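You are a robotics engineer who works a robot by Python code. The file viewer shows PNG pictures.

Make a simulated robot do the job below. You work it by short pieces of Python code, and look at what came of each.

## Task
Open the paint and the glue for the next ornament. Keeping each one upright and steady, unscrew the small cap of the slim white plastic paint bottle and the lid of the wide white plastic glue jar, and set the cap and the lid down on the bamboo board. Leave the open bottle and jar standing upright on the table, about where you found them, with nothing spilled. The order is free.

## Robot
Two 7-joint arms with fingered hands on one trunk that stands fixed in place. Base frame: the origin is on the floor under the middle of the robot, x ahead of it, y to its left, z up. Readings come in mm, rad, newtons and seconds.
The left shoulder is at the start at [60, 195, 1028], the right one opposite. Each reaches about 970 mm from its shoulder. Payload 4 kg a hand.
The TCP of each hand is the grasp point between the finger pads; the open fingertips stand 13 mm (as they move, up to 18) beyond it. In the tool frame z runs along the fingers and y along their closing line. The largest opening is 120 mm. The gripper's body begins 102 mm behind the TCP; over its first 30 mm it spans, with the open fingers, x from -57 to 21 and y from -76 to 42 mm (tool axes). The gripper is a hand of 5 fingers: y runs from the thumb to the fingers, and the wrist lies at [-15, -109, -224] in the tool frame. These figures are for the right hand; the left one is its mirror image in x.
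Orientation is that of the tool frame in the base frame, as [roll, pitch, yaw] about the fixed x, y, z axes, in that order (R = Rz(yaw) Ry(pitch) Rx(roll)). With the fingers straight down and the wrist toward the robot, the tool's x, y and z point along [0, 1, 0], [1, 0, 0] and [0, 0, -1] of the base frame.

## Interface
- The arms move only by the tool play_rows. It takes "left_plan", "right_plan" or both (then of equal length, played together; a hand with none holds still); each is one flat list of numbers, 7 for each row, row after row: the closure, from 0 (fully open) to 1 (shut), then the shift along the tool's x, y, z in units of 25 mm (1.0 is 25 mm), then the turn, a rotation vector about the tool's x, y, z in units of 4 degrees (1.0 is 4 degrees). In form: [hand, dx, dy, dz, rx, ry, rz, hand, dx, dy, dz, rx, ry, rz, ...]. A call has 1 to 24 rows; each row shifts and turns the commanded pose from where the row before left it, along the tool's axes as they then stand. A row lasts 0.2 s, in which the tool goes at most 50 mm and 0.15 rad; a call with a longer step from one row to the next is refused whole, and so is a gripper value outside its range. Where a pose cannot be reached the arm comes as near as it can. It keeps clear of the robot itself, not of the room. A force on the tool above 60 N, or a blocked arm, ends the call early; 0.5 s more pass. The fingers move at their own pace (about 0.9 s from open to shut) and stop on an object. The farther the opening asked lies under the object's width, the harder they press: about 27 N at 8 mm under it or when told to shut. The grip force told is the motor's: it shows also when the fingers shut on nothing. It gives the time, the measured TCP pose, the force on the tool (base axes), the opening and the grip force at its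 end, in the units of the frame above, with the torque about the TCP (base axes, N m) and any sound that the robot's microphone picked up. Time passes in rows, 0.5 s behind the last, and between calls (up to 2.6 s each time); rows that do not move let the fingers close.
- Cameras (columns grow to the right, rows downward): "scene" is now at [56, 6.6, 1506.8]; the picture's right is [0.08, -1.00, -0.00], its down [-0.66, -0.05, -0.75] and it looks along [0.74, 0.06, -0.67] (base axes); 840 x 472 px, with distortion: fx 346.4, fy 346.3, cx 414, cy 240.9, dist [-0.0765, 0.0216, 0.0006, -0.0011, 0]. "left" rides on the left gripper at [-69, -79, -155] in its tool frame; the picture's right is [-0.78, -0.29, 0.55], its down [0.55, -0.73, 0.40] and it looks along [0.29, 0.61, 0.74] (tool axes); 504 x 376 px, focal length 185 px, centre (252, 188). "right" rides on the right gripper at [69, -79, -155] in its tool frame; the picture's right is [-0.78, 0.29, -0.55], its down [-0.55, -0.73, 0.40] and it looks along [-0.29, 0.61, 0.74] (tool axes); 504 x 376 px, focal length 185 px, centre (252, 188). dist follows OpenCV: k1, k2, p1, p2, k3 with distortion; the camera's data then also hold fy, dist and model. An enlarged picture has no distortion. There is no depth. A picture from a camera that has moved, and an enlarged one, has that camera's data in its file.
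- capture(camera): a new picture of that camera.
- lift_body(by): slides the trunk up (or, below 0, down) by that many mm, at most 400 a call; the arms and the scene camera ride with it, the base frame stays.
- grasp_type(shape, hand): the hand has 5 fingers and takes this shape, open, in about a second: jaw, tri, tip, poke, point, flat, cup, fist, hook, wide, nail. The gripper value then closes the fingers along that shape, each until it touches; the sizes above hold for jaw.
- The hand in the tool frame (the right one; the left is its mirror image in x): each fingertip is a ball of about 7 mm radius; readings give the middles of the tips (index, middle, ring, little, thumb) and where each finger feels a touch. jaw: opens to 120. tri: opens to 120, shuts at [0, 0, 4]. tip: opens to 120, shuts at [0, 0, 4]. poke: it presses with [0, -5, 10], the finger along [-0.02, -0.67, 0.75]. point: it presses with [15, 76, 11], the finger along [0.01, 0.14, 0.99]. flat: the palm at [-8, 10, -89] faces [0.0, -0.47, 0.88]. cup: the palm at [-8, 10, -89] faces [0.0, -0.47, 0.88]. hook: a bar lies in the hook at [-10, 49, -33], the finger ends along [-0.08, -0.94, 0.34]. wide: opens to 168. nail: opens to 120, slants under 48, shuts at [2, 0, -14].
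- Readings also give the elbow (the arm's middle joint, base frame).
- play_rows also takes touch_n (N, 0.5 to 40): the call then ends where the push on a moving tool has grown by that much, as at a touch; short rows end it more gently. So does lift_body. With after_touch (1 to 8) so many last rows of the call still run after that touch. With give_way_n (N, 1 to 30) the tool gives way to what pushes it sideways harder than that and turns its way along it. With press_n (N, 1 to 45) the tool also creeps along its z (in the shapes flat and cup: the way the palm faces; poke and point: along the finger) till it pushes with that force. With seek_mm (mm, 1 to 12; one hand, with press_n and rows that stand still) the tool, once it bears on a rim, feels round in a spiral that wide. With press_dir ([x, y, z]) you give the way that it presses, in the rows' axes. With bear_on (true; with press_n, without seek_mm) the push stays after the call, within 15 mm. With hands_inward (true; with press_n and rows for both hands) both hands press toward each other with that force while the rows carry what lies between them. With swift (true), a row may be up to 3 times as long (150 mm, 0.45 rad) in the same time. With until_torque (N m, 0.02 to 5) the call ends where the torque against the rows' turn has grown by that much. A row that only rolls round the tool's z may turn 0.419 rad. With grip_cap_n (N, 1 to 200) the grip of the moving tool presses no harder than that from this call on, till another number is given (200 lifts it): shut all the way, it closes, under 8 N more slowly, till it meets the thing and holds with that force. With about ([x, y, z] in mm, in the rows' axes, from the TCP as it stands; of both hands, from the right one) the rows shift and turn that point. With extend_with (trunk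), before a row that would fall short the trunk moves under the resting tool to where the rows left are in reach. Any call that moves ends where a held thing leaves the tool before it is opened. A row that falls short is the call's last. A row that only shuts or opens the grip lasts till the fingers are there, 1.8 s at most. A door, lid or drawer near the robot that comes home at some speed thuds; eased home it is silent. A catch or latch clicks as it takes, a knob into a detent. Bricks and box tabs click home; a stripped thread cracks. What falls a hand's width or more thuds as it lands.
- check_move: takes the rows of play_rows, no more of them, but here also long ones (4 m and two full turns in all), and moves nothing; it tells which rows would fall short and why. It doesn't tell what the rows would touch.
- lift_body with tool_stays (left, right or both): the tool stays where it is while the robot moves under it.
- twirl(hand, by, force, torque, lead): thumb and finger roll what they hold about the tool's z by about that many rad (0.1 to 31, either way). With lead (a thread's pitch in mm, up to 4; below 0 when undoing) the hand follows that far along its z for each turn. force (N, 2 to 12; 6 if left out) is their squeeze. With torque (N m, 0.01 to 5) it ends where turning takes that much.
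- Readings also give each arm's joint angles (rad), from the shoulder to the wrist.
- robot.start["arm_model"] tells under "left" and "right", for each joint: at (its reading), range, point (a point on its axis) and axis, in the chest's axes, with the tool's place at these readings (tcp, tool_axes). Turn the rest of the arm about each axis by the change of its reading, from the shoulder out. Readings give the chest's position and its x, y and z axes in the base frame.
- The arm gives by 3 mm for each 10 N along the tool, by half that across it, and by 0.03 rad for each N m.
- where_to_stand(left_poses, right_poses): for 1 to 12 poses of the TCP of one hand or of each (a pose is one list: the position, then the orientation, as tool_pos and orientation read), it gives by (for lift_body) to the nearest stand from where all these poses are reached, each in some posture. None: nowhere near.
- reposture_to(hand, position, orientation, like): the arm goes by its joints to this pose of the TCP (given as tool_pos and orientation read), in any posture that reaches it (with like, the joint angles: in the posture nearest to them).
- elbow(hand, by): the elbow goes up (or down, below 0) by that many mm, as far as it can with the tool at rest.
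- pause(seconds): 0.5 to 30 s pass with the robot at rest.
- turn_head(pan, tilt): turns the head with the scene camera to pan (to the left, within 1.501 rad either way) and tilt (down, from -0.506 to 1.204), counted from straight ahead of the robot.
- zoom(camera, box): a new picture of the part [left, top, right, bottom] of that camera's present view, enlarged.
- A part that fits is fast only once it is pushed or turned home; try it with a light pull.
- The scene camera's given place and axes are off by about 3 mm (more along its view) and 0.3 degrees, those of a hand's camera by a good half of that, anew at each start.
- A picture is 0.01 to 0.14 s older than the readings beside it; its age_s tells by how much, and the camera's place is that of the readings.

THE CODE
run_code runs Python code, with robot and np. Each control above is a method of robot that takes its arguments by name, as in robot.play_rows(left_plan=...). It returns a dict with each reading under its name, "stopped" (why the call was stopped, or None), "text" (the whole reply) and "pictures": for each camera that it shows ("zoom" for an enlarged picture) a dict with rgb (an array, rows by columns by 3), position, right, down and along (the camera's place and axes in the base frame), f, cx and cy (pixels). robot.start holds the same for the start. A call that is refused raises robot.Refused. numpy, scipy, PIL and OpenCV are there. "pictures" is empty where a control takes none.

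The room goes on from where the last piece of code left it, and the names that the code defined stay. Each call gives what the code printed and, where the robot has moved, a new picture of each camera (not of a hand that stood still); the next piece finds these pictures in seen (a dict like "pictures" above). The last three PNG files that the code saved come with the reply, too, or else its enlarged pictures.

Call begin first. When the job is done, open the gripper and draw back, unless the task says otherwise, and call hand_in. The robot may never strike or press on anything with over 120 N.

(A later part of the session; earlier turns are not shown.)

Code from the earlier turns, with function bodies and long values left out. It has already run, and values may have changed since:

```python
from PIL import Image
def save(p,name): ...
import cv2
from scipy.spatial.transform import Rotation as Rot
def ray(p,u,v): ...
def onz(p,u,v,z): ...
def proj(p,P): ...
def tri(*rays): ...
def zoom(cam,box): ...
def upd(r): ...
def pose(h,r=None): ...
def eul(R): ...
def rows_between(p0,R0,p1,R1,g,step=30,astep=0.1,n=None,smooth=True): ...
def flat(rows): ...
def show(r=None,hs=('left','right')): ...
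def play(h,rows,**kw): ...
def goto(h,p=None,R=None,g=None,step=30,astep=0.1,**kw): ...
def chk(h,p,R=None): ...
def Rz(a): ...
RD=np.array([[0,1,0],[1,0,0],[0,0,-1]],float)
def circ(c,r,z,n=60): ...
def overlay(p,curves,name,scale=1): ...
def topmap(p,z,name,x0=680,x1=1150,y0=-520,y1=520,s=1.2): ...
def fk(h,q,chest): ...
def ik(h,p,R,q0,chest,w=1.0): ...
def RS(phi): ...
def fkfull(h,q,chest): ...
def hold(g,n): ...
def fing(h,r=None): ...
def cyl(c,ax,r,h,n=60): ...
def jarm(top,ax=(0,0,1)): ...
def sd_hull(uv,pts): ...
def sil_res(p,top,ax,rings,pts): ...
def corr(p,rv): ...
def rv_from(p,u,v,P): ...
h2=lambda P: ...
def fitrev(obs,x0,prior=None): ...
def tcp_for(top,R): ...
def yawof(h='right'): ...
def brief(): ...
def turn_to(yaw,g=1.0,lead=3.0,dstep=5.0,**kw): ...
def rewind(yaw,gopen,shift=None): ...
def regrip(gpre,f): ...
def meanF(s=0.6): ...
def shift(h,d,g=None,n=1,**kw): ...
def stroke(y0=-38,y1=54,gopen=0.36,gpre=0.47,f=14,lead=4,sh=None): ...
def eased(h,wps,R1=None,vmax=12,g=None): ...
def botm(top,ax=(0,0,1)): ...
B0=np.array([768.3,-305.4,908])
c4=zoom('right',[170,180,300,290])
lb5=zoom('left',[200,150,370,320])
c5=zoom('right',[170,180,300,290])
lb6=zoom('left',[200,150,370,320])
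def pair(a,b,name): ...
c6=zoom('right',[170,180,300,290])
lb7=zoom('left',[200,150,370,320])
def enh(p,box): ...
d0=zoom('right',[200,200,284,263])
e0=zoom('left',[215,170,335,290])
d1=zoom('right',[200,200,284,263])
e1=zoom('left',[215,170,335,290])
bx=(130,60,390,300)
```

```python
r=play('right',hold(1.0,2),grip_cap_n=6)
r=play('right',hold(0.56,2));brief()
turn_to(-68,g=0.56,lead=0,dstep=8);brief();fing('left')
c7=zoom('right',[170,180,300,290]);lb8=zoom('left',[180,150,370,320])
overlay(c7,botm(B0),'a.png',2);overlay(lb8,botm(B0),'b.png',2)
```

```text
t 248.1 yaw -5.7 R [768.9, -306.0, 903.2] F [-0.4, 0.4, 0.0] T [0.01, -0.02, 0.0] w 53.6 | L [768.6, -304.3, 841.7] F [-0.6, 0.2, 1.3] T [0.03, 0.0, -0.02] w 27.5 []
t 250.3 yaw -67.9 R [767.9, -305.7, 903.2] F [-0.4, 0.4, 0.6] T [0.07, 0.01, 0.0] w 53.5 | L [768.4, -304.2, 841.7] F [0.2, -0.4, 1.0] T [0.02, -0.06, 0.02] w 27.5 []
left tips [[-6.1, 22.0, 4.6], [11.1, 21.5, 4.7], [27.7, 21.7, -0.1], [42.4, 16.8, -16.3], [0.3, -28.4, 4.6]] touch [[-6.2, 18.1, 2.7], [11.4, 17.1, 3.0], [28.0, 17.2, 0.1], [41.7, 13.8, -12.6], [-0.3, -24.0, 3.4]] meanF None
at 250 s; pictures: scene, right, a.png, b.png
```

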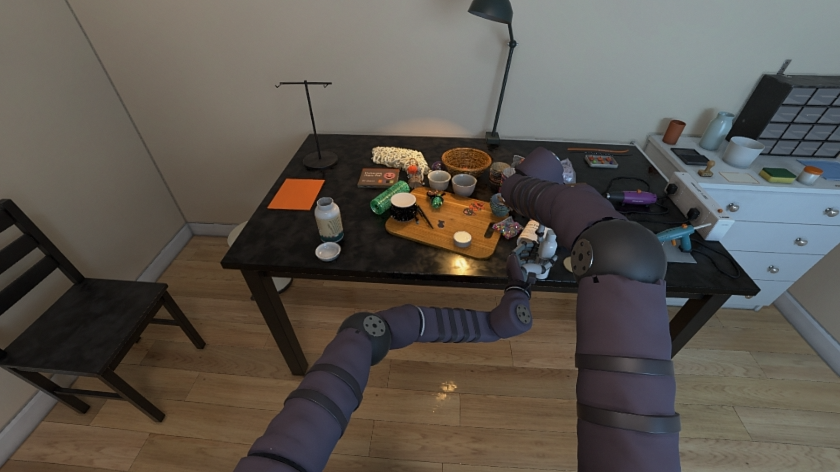

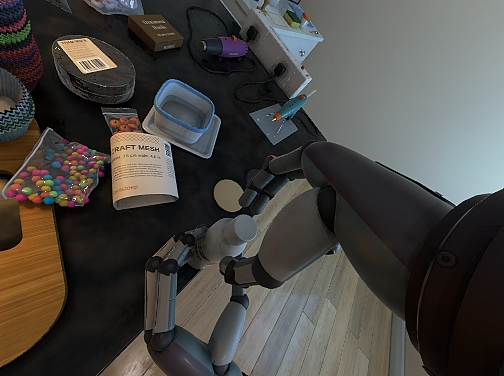

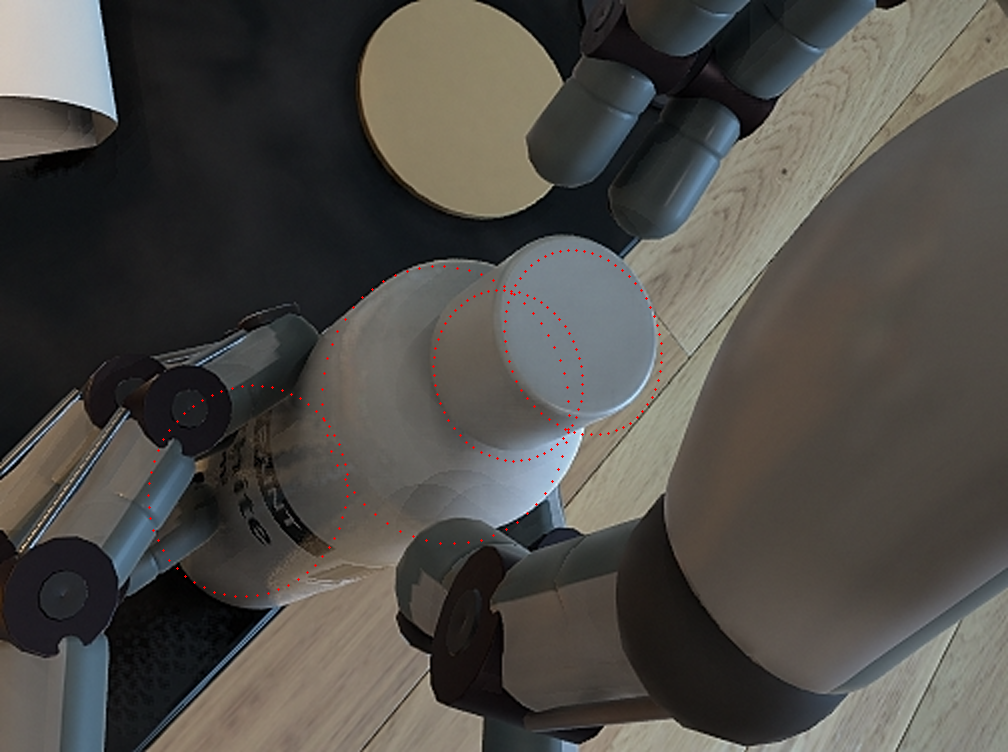

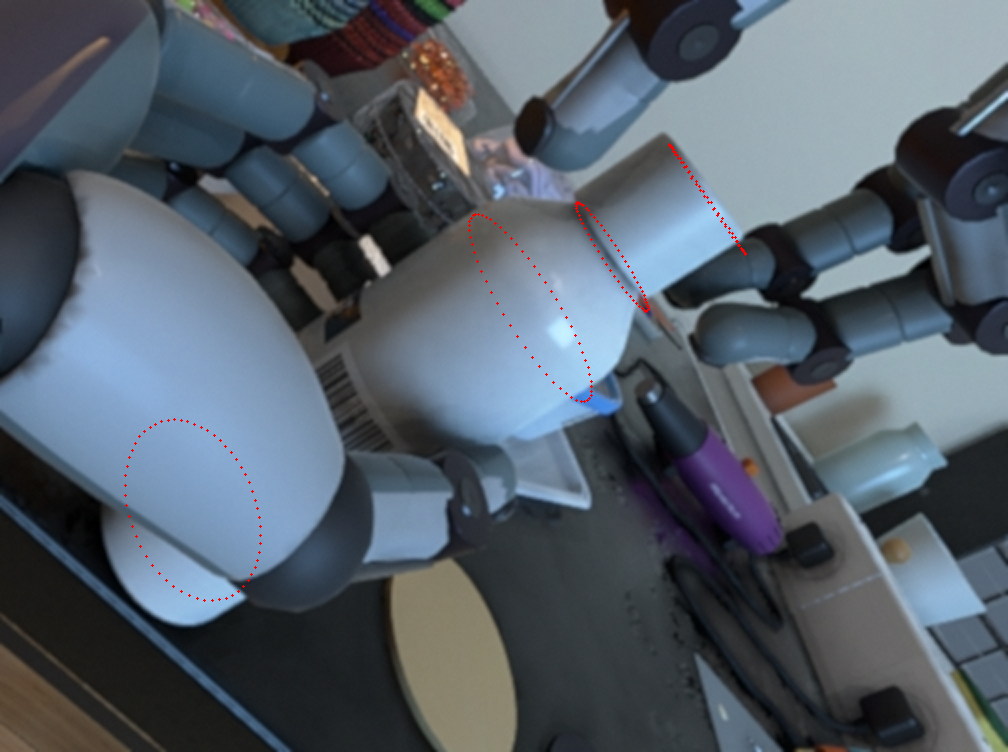

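```python
BC=[(12.3,0),(12.7,-1),(12.7,-21.5)];BB=[(22.3,-42),(22.3,-143),(19,-148)]
obs=[(lb8,BC,h2([(665,135),(741,238),(585,197),(650,297),(620,168),(695,270),(703,183)])),
     (lb8,BB,h2([(450,220),(400,258),(365,285),(570,402),(530,425),(500,440),(243,600),(103,520),(120,585),(160,620),(200,622)])),
     (c7,BC,h2([(570,236),(657,340),(635,400),(497,265),(432,360),(460,425),(520,450),(620,255)])),
     (c7,BB,h2([(340,320),(380,280),(545,505),(400,565),(290,603),(240,605),(195,585)]))]
xb,res=fitrev(obs,np.r_[B0,0,0]);print(xb[:3],np.degrees(xb[3:]),res)
axB=np.array([xb[3],xb[4],1]);axB/=np.linalg.norm(axB);print('foot',xb[:3]-148*axB)
overlay(c7,botm(xb[:3],axB),'a.png',2);overlay(lb8,botm(xb[:3],axB),'b.png',2)
print('edge',onz(lb8,100,338,759),onz(lb8,20,265,759),onz(c7,100,337,759))
```

```text
[ 771.53 -304.73  909.02] [ 4.09 -0.21] [ 0.53 -0.3  -1.    0.05 -0.18  0.04 -0.8   1.33  0.69  0.17 -0.51 -0.73
 -1.32 -0.48  1.31  2.52  2.45  0.54  0.69  1.4   1.34  0.15 -0.62 -0.54
  0.03  1.49 -0.34  0.55  0.81 -1.17 -2.09 -2.29 -1.22]
foot [ 760.99 -304.19  761.4 ]
edge [ 739.5  -327.22  759.  ] [ 740.29 -276.8   759.  ] [ 745.55 -275.35  759.  ]
at 250 s; pictures: a.png, b.png
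```

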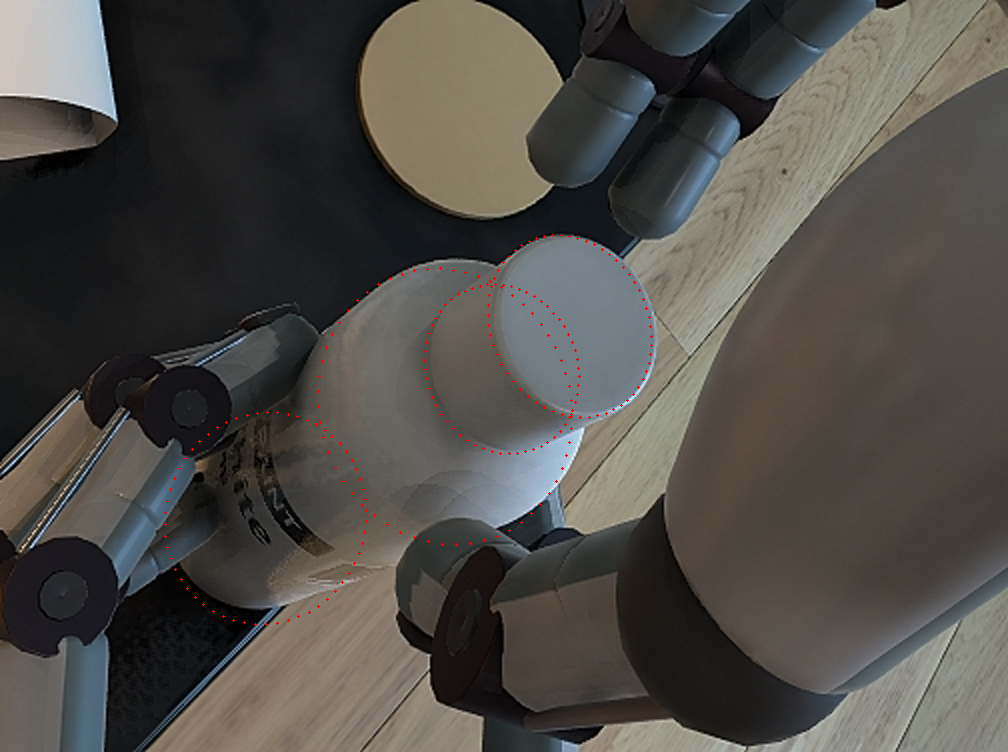

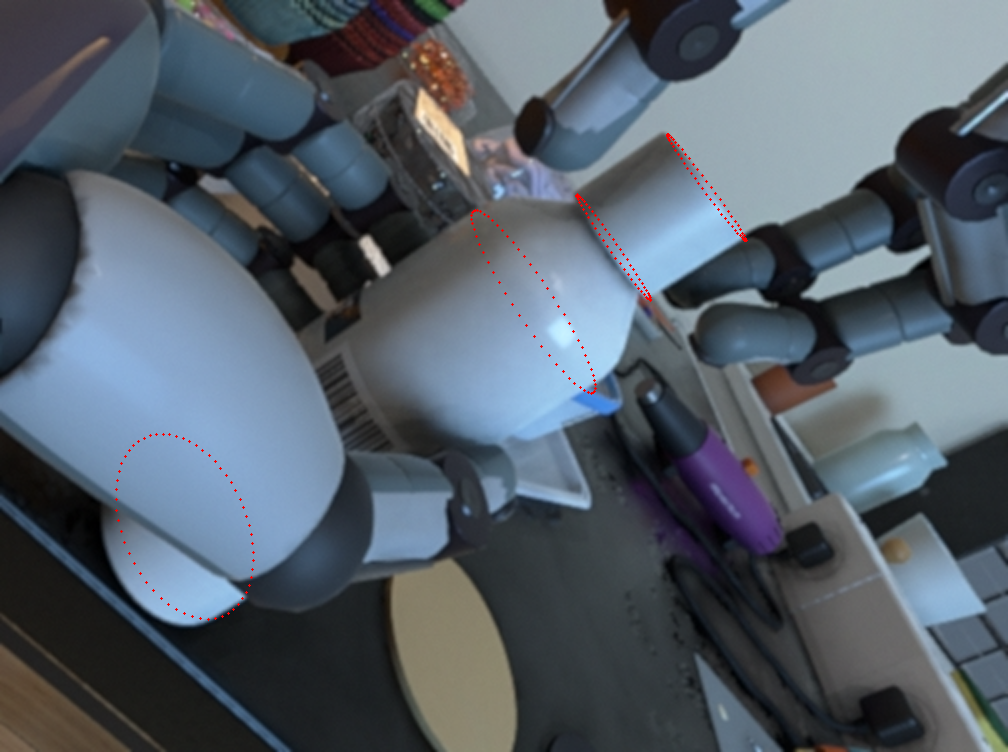

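```python
shift('right',[0,0,55],n=5,g=0.5)
axB=np.array([np.radians(3.7),np.radians(1.2),1]);axB/=np.linalg.norm(axB)
p,R=pose('left');btop_t=R.T@(np.array([771,-304.5,909])-p)
RBc=Rot.from_rotvec(np.cross(axB,[0,0,1])).as_matrix()@R
tg=np.array([779,-305,916])-RBc@btop_t;print(tg,chk('left',tg,RBc))
r=shift('left',[0,0,7],n=4)
r=play('left',eased('left',[tg],RBc,vmax=3))
r=upd(robot.pause(seconds=0.6));show(hs=['left']);fing('left')
c8=zoom('right',[150,190,280,300]);lb9=zoom('left',[180,150,370,320])
overlay(c8,botm([779,-305,916]),'a.png',2);overlay(lb9,botm([779,-305,916]),'b.png',2)
```

```text
[ 780.64 -303.39  848.58] every row is in reach
left fingertips at the last pose, as now bent (base frame): [[800.0, -295.0, 855.0], [801.0, -294.0, 837.0], [800.0, -289.0, 820.0], [789.0, -279.0, 805.0], [760.0, -322.0, 845.0]]
t 255.5 stopped None
left pos [781.6, -303.1, 850.9] rpy [1.193, 1.507, 0.238] F [-0.2, 0.1, -1.5] T [-0.03, 0.03, -0.03] w 27.3 gf 27.1
   q [-0.073, 1.751, 0.709, 0.963, 2.813, 0.929, -2.482] elbow [399.5, 116.2, 942.0]
left tips [[-6.0, 21.5, 4.6], [11.1, 21.5, 4.7], [28.3, 22.3, 0.6], [42.9, 18.4, -15.2], [0.1, -28.1, 4.3]] touch [[-6.1, 18.5, 2.5], [11.4, 17.2, 4.0], [28.3, 17.0, 0.1], [42.9, 14.3, -13.7], [-0.7, -24.4, 2.6]] meanF [-0.06, 0.34, -1.72]
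at 256 s; pictures: scene, right, left, a.png, b.png
```

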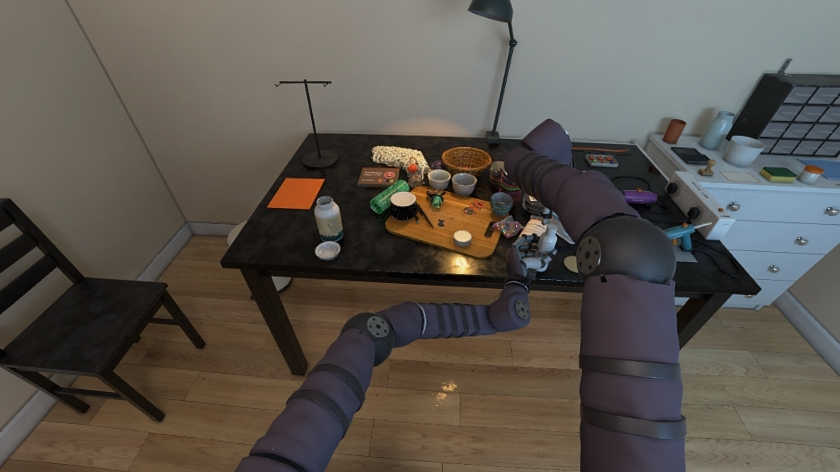

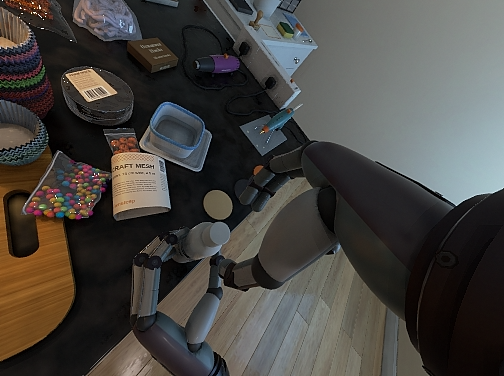

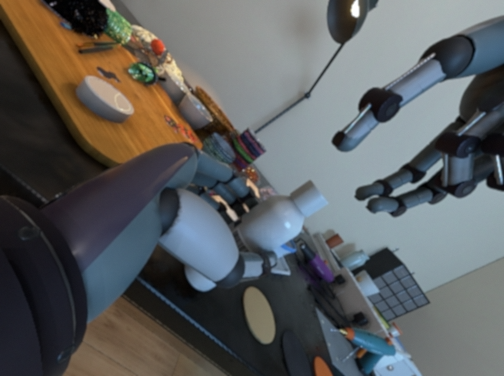

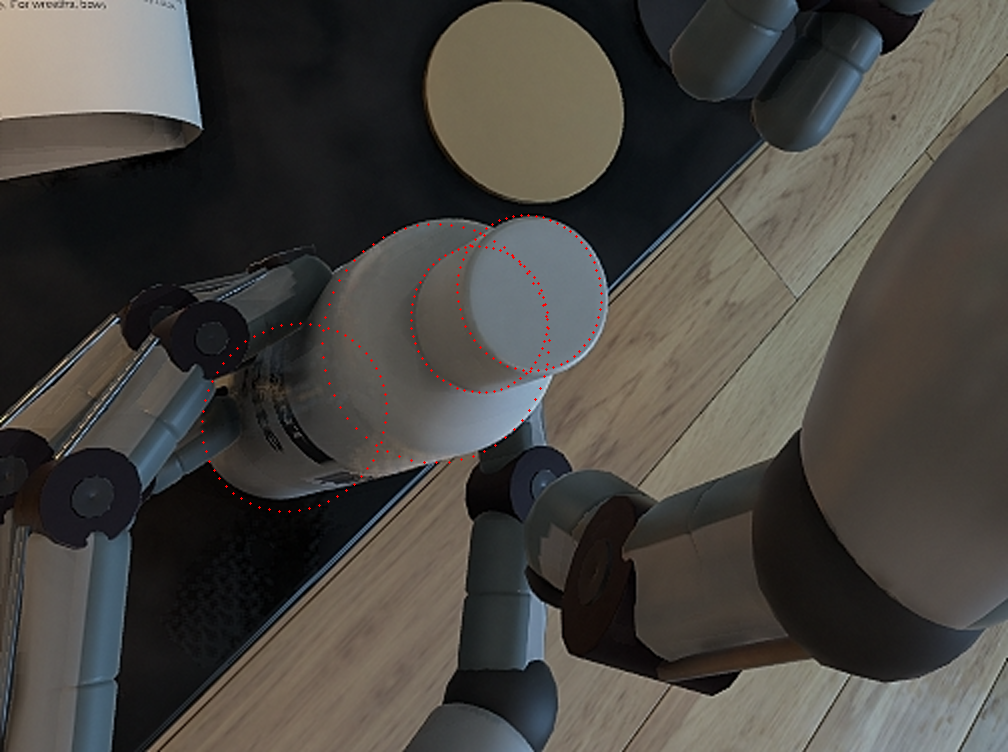

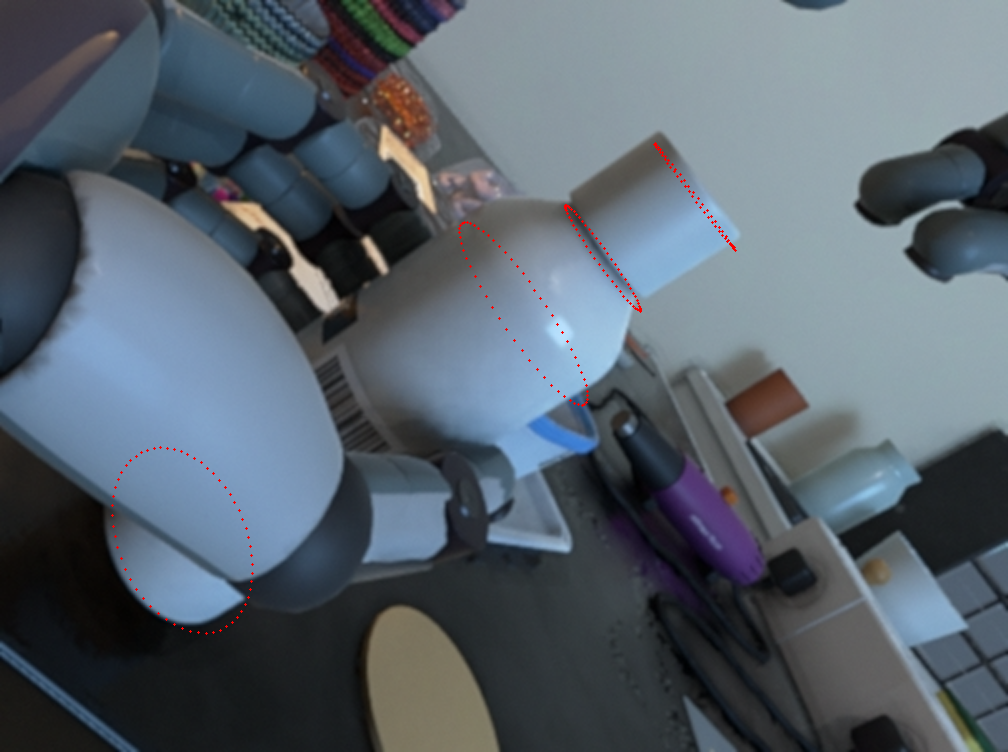

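```python
r=shift('left',[0,0,-16],n=16,touch_n=2.5)
r=upd(robot.pause(seconds=0.6));show(hs=['left']);fing('left')
r=play('left',hold(1.0,3),grip_cap_n=4);fing('left')
r=play('left',hold(1.0,3),grip_cap_n=15);show(hs=['left']);fing('left')
c8=zoom('right',[150,190,280,300]);lb9=zoom('left',[180,150,370,320])
B1=np.array([779.5,-304.3,909])
overlay(c8,botm(B1),'a.png',2);overlay(lb9,botm(B1),'b.png',2)
```

```text
STOPPED stopped in row 13 (left hand): the force on the tool changed by as much as was asked; the commanded pose now lies on the row's line, as far along as the tool got
t 259.1 stopped None
left pos [781.6, -303.1, 840.4] rpy [1.239, 1.511, 0.283] F [0.2, -0.4, -1.5] T [0.0, 0.04, -0.01] w 27.4 gf 27.1
   q [-0.077, 1.766, 0.698, 0.941, 2.801, 0.923, -2.461] elbow [395.3, 112.8, 934.2]
left tips [[-6.0, 21.5, 4.6], [11.1, 21.5, 4.7], [28.3, 22.3, 0.6], [43.1, 17.8, -15.0], [-0.6, -28.2, 3.4]] touch [[-6.0, 18.0, 3.5], [10.6, 17.2, 2.3], [27.5, 17.3, -0.3], [43.2, 14.0, -13.5], [0.4, -24.4, 2.9]] meanF [-0.39, 0.06, -1.27]
left tips [[-6.0, 21.5, 4.6], [11.2, 22.1, 5.1], [27.5, 23.2, -0.1], [43.2, 19.9, -16.3], [0.7, -30.0, 3.6]] touch [[-6.3, 17.7, 3.3], [11.5, 15.8, 4.1], [27.3, 16.6, 0.7], None, [1.8, -25.0, 2.4]] meanF [0.04, -0.07, -0.79]
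t 261.0 stopped None
left pos [782.9, -302.4, 841.6] rpy [1.193, 1.509, 0.238] F [0.1, 1.1, -1.4] T [-0.03, 0.0, 0.02] w 31.3 gf 14.8
   q [-0.077, 1.766, 0.698, 0.939, 2.801, 0.923, -2.461] elbow [395.3, 112.8, 934.2]
left tips [[-6.0, 21.5, 4.6], [11.2, 22.1, 5.1], [27.3, 23.1, -0.6], [43.2, 19.9, -16.3], [0.6, -28.3, 4.0]] touch [[-7.4, 17.5, 4.0], [10.8, 16.2, 3.8], [26.7, 18.9, -0.1], None, [-1.0, -23.6, 3.4]] meanF [0.19, -0.34, 0.01]
at 261 s; pictures: scene, left, a.png, b.png
```

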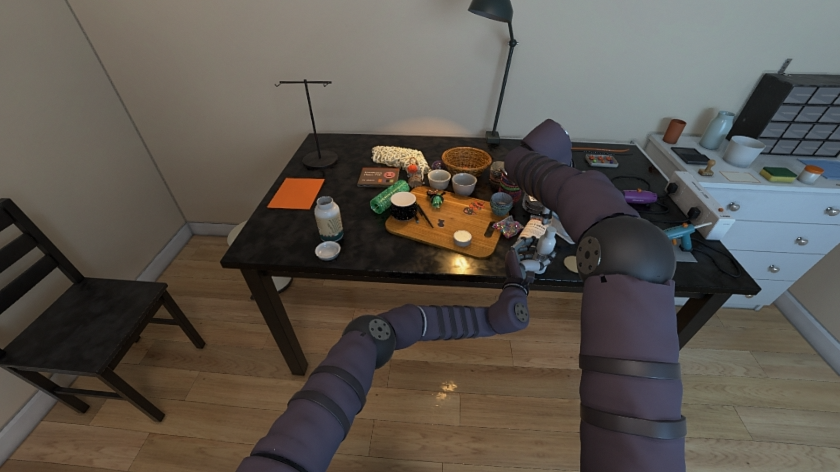

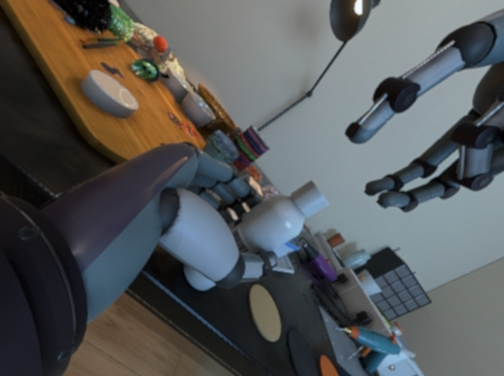

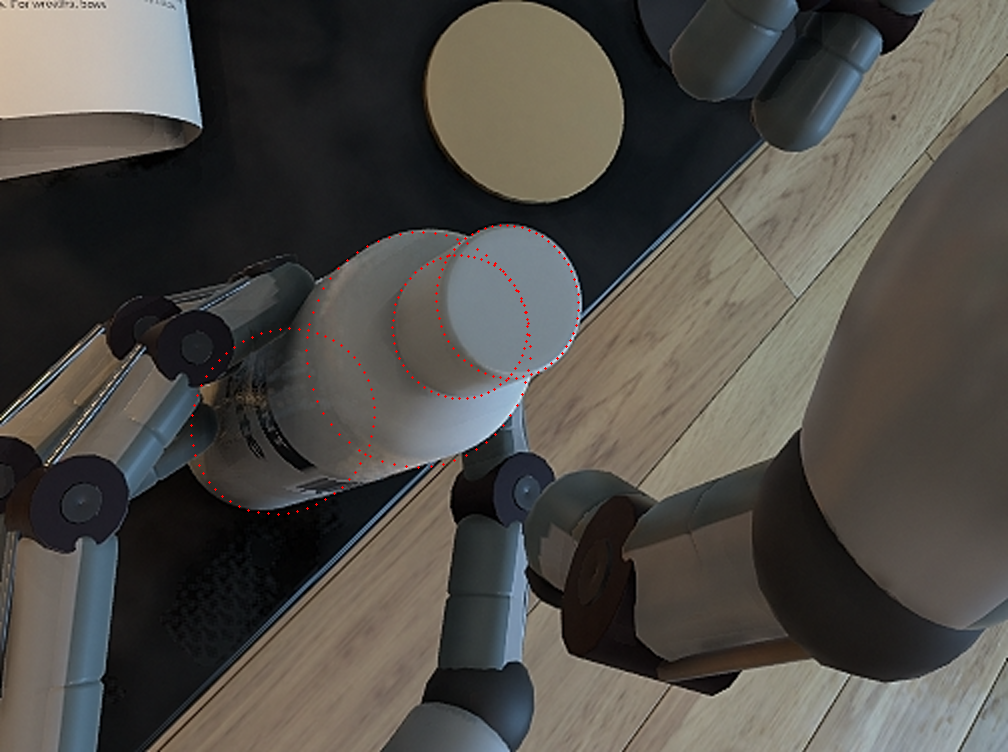

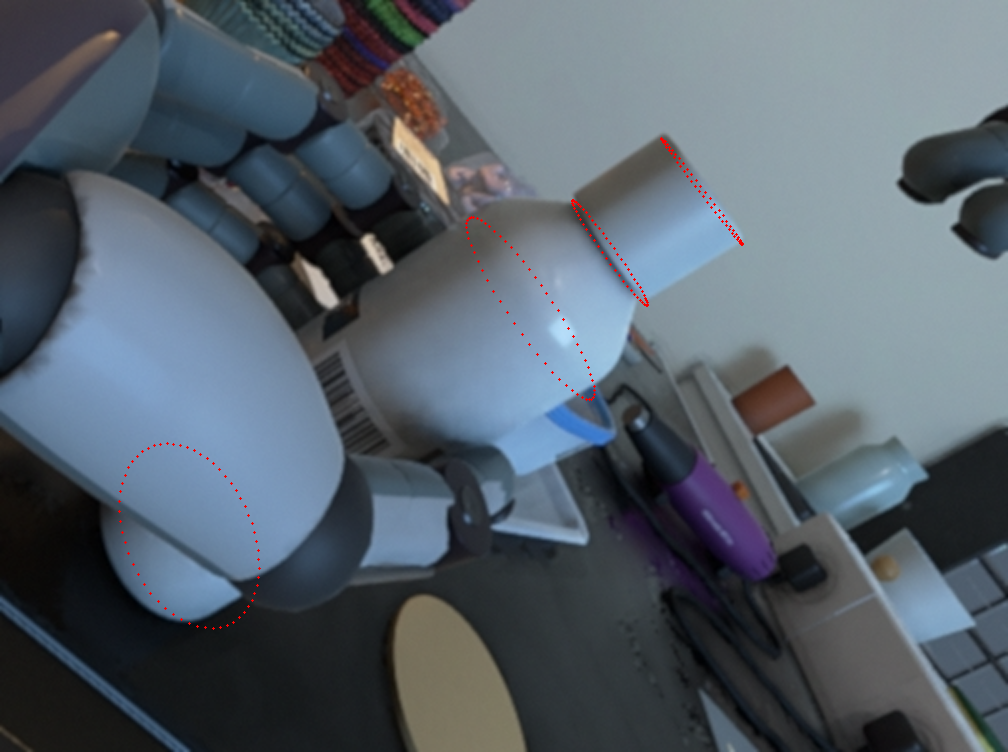

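```python
r=goto('right',[779,-304.7,930],Rz(-64)@RD,g=0.56,step=8)
r=goto('right',[779,-304.7,903.5],Rz(-64)@RD,g=0.56,step=5,touch_n=3);brief()
regrip(0.68,12);brief();fing('right')
turn_to(-15,lead=3);brief();fing('right')
turn_to(36,lead=3);brief();fing('right');F0=meanF();print(F0)
play('right',[[1,0,0,-0.7/25,0,0,0]]*3,touch_n=2.5);brief();F1=meanF();print(F1)
lb10=zoom('left',[180,150,370,320]);overlay(lb10,botm(B1),'b.png',2)
```

```text
t 264.2 yaw -63.9 R [777.8, -303.7, 904.3] F [-1.1, 0.0, -0.1] T [0.03, -0.03, 0.02] w 54.9 | L [783.0, -302.3, 841.7] F [0.3, -1.5, -0.2] T [0.0, 0.0, 0.02] w 31.4 []
t 268.1 yaw -63.9 R [777.8, -303.7, 904.7] F [0.8, 0.5, 0.4] T [0.0, -0.04, 0.0] w 18.4 | L [783.0, -302.6, 841.7] F [-0.1, -0.5, -0.2] T [0.02, -0.01, 0.01] w 31.2 []
right tips [[7.6, 14.5, 5.3], [-8.7, 16.5, 4.2], [-23.5, -6.5, -78.0], [-37.3, -7.0, -83.8], [-0.2, -18.6, 4.2]] touch [[6.7, 10.3, 5.5], [-6.4, 12.0, 5.1], None, None, [0.4, -13.0, 3.8]] meanF [0.25, 0.34, 0.57]
t 270.6 yaw -15.3 R [779.0, -303.5, 904.3] F [-0.5, 0.2, 2.6] T [-0.02, -0.04, -0.02] w 18.3 | L [783.1, -302.3, 841.5] F [0.6, 0.7, -1.5] T [0.02, -0.02, 0.03] w 31.5 []
right tips [[7.6, 14.5, 5.3], [-8.7, 16.5, 4.2], [-23.5, -6.5, -78.0], [-37.3, -7.0, -83.8], [1.5, -18.3, 3.8]] touch [[7.1, 10.7, 5.5], [-5.7, 12.1, 6.4], None, None, [0.0, -13.5, 3.1]] meanF None
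t 273.4 yaw 36.0 R [779.0, -303.8, 906.2] F [-0.7, 1.6, 2.6] T [0.03, -0.01, -0.05] w 18.3 | L [782.5, -303.0, 841.0] F [1.4, -1.1, -2.9] T [0.01, 0.02, 0.01] w 31.6 []
right tips [[7.6, 14.5, 5.3], [-9.1, 16.0, 5.1], [-23.5, -6.5, -78.0], [-37.3, -7.0, -83.8], [0.1, -17.7, 4.3]] touch [[6.9, 10.8, 5.6], [-5.8, 12.6, 7.2], None, None, [-0.3, -13.1, 3.6]] meanF None
(array([-0.6 ,  0.88,  3.05]), array([ 0.7 , -0.9 , -2.46]))
t 274.8 yaw 36.1 R [779.2, -303.7, 906.4] F [0.3, 0.1, 0.8] T [0.04, -0.05, -0.03] w 18.1 | L [782.6, -303.0, 841.2] F [0.5, -0.4, -1.6] T [-0.01, 0.03, 0.02] w 31.5 []
(array([-0.12,  0.28,  0.27]), array([ 0.24, -0.83, -1.13]))
at 275 s; pictures: scene, right, b.png
```

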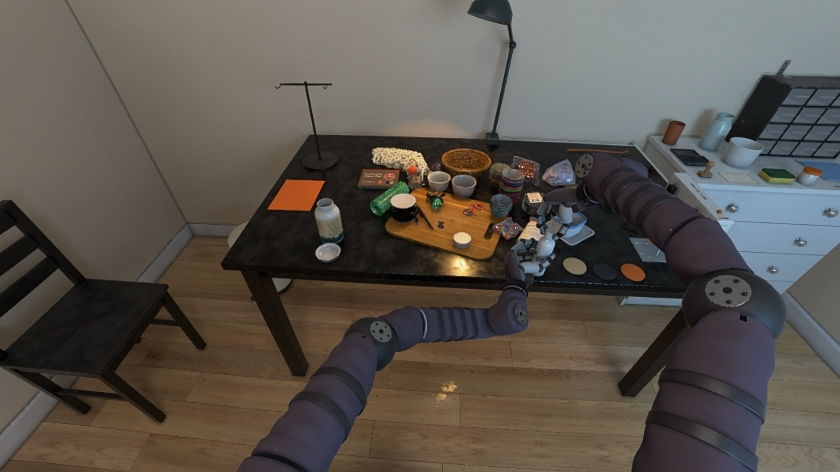

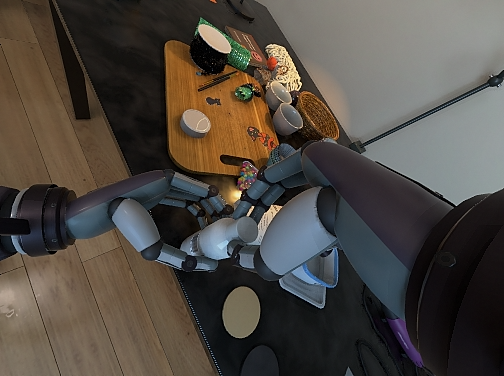

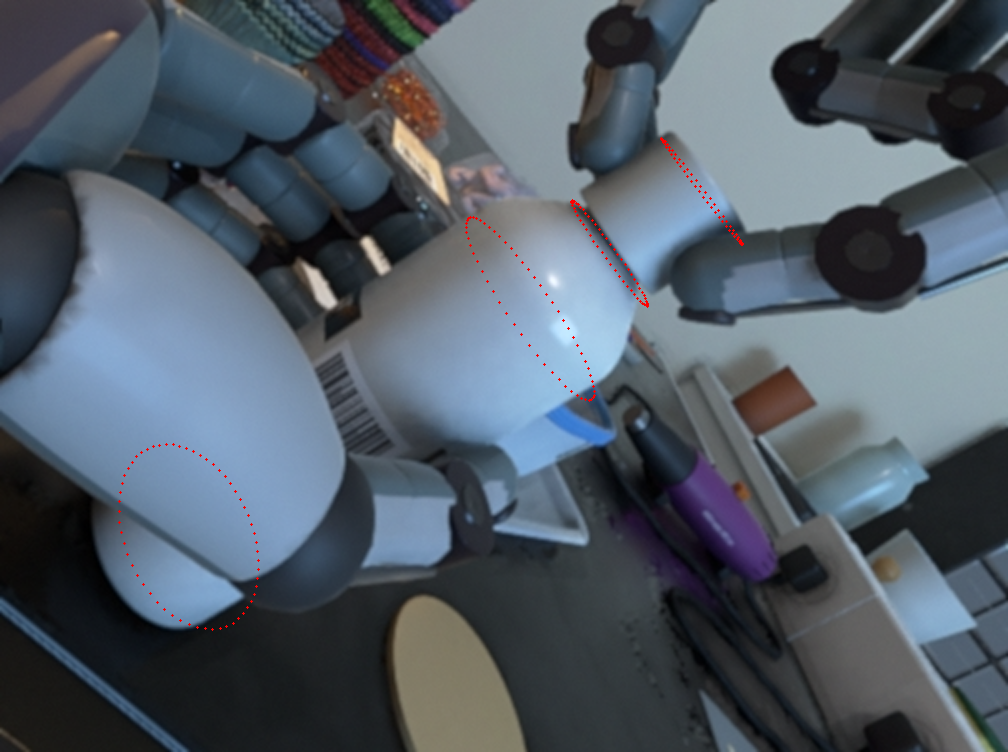

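```python
play('right',hold(0.56,2));print(meanF())
shift('left',[0,0,-4],n=5,touch_n=2.5);print(meanF());brief()
turn_to(-64,g=0.56,lead=0,dstep=8);brief()
c9=zoom('right',[170,180,300,290]);overlay(c9,botm(B1),'a.png',2)
lb10=zoom('left',[180,150,370,320]);overlay(lb10,botm(B1),'b.png',2)
```

```text
(array([ 0.06,  0.16, -0.05]), array([-0.39,  0.02, -0.52]))
STOPPED stopped in row 4 (left hand): the force on the tool changed by as much as was asked; the commanded pose now lies on the row's line, as far along as the tool got
(array([-0.18,  0.47, -0.11]), array([-0.43, -0.17, -0.18]))
t 279.4 yaw 36.1 R [778.7, -302.8, 905.8] F [0.9, 0.2, -0.3] T [0.05, 0.01, -0.01] w 53.0 | L [782.3, -302.5, 840.8] F [-0.1, 0.3, -0.5] T [-0.03, 0.03, 0.01] w 31.6 []
t 282.4 yaw -64.3 R [778.5, -303.7, 906.4] F [0.4, -0.5, 0.2] T [0.02, -0.02, -0.04] w 53.0 | L [782.2, -302.3, 840.6] F [-0.3, -0.1, 0.0] T [-0.02, 0.08, 0.0] w 32.2 []
at 282 s; pictures: scene, right, a.png, b.png
```

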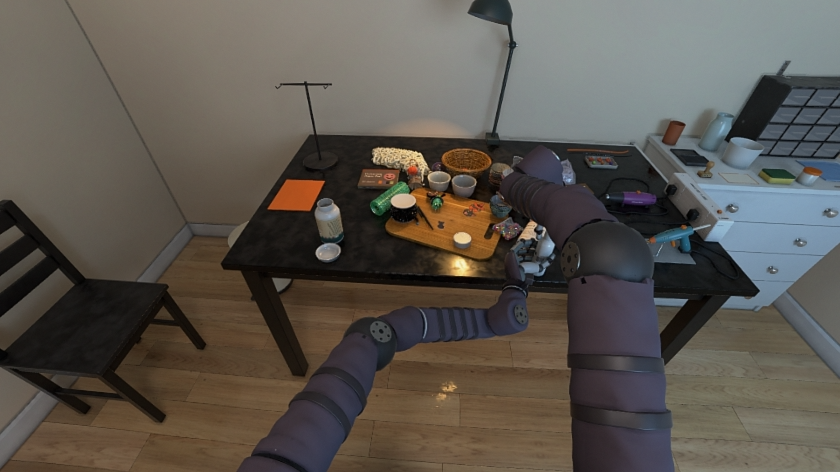

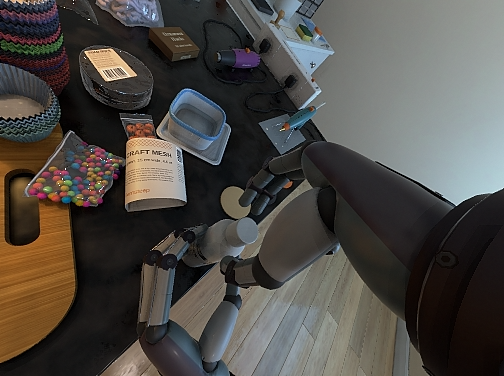

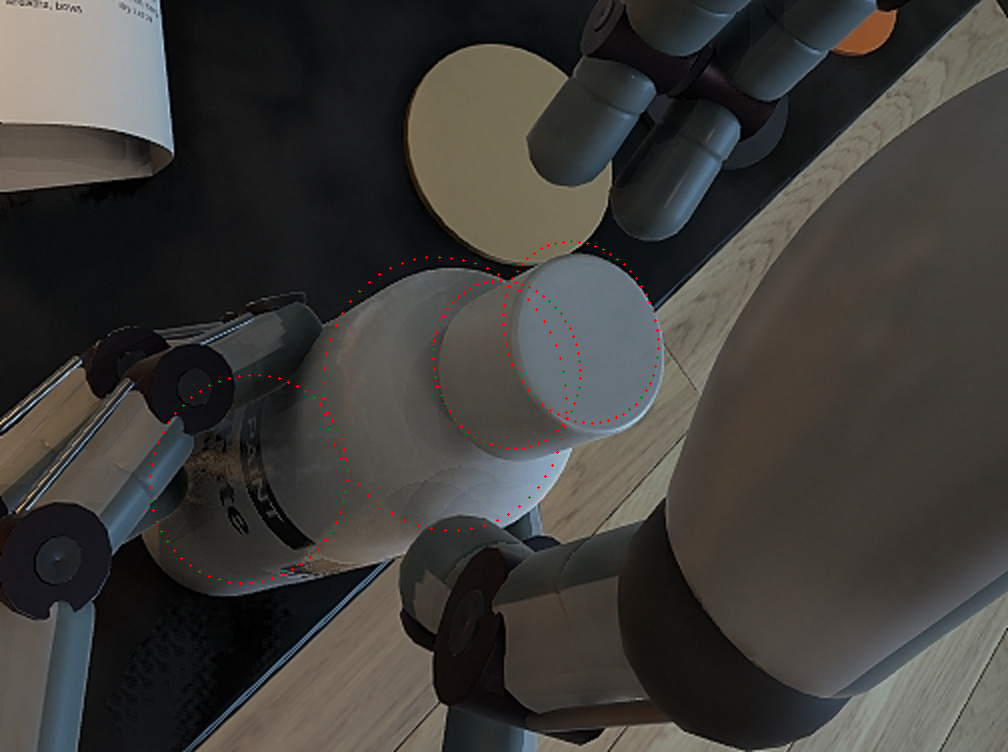

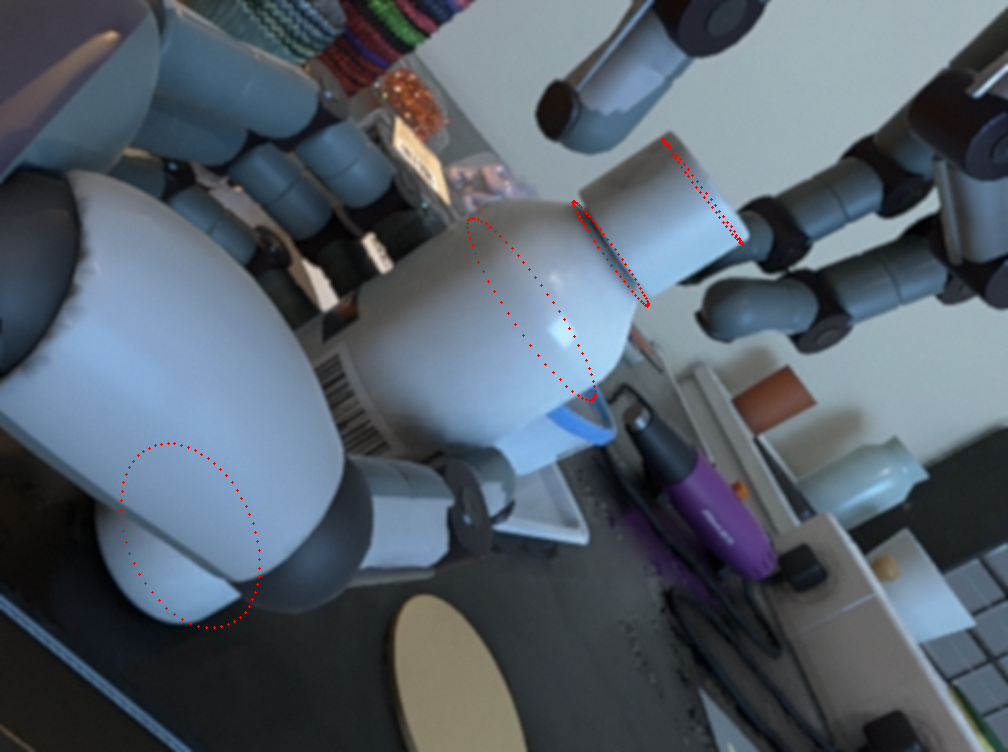

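```python
shift('left',[0,0,-1.0])
def stroke2(y0=-64,y1=36,f=12,lead=5,rew=True,sh=None):
    if rew: rewind(y0,0.56)
    if sh is not None: shift('right',sh)
    regrip(0.68,f);brief()
    turn_to((y0+y1)/2,lead=lead);brief()
    turn_to(y1,lead=lead);brief();F0=meanF();print(F0)
    z0=pose('right')[0][2]
    r=play('right',[[1,0,0,-0.7/25,0,0,0]]*4);brief();F1=meanF();print(F1,'rise',pose('right')[0][2]-z0)
stroke2(rew=False,sh=[0,0,-1.0])
lb10=zoom('left',[180,150,370,320]);overlay(lb10,botm(B1),'b.png',2)
```

```text
t 287.5 yaw -64.1 R [779.0, -303.4, 905.3] F [0.7, 0.5, 0.2] T [0.02, -0.02, 0.03] w 18.3 | L [781.0, -301.6, 839.5] F [-0.1, 0.4, 1.8] T [0.01, -0.02, 0.03] w 31.9 []
t 290.1 yaw -14.3 R [777.7, -302.6, 906.3] F [-0.2, 1.3, 1.5] T [0.01, 0.0, -0.02] w 16.6 | L [781.0, -303.3, 840.7] F [1.1, -1.8, 2.6] T [0.04, -0.02, 0.09] w 32.0 []
t 292.8 yaw 36.1 R [776.6, -303.6, 907.0] F [-1.1, 3.6, -1.7] T [0.06, -0.03, -0.03] w 17.6 | L [781.4, -303.7, 840.9] F [1.5, -3.6, 3.4] T [0.07, -0.03, 0.04] w 32.0 []
(array([-0.24,  2.83, -1.22]), array([ 1.15, -3.5 ,  2.23]))
t 294.2 yaw 36.1 R [776.3, -303.4, 907.3] F [0.3, 1.9, -1.6] T [0.04, -0.02, 0.01] w 16.4 | L [781.3, -303.5, 841.0] F [0.2, -2.2, 3.5] T [0.05, 0.0, 0.04] w 32.0 []
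(array([-0.05,  2.3 , -3.49]), array([ 0.27, -2.18,  2.71])) rise 0.8999999999999773
at 295 s; pictures: scene, right, b.png
```

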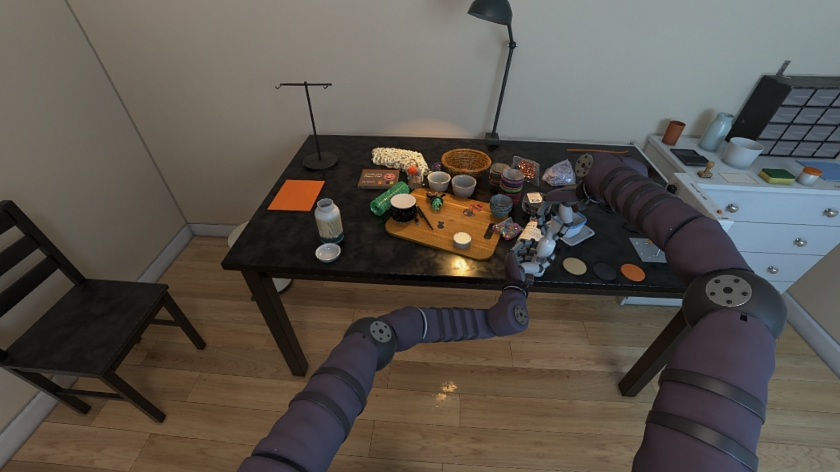

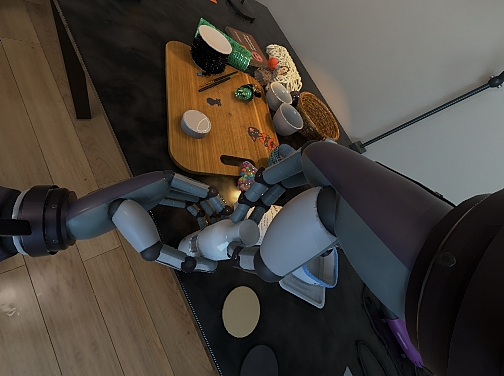

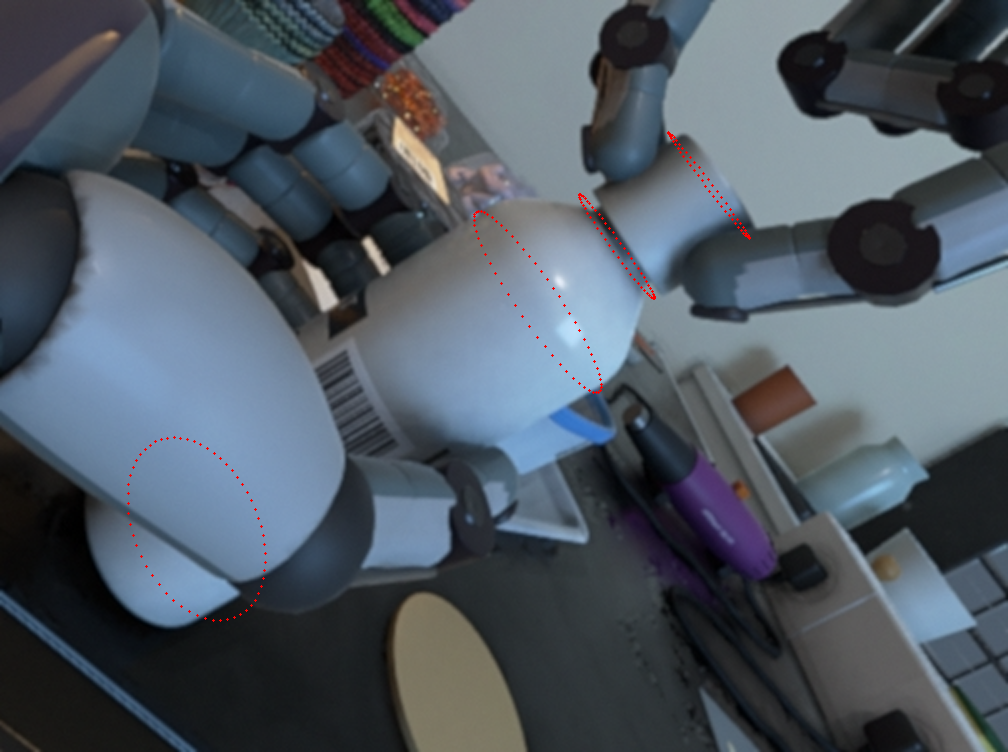

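```python
shift('right',[0,1.0,-3.3]);print(meanF())
play('right',hold(0.56,2));print(meanF());fing('left')
c10=zoom('right',[160,180,300,290]);lb11=zoom('left',[180,150,370,320])
turn_to(-64,g=0.56,lead=0,dstep=8);brief()
c11=zoom('right',[170,180,300,290])
overlay(c10,botm(B1+[0,0,2]),'a.png',2);overlay(lb11,botm(B1+[0,0,2]),'b.png',2);overlay(c11,botm(B1+[0,0,2]),'c.png',2)
```

```text
(array([-0.74,  1.32, -0.3 ]), array([ 0.07, -0.57,  2.88]))
(array([-0.24,  0.01, -0.14]), array([-0.57,  0.33,  2.34]))
left tips [[-5.8, 20.4, 4.4], [10.9, 20.7, 4.6], [27.3, 21.5, 0.0], [43.2, 19.9, -16.3], [-0.4, -29.2, 3.8]] touch [[-7.7, 17.1, 4.0], [9.8, 15.8, 2.9], [24.8, 16.1, -1.2], [43.2, 15.2, -15.5], [0.0, -23.6, 3.2]] meanF [-0.57, 0.33, 2.34]
t 301.3 yaw -63.9 R [779.3, -302.1, 907.3] F [0.1, 0.6, 0.2] T [-0.02, 0.0, 0.02] w 53.4 | L [780.3, -302.4, 839.6] F [-0.1, -0.7, 2.2] T [-0.03, 0.01, 0.02] w 31.4 []
at 301 s; pictures: scene, right, a.png, b.png, c.png
```

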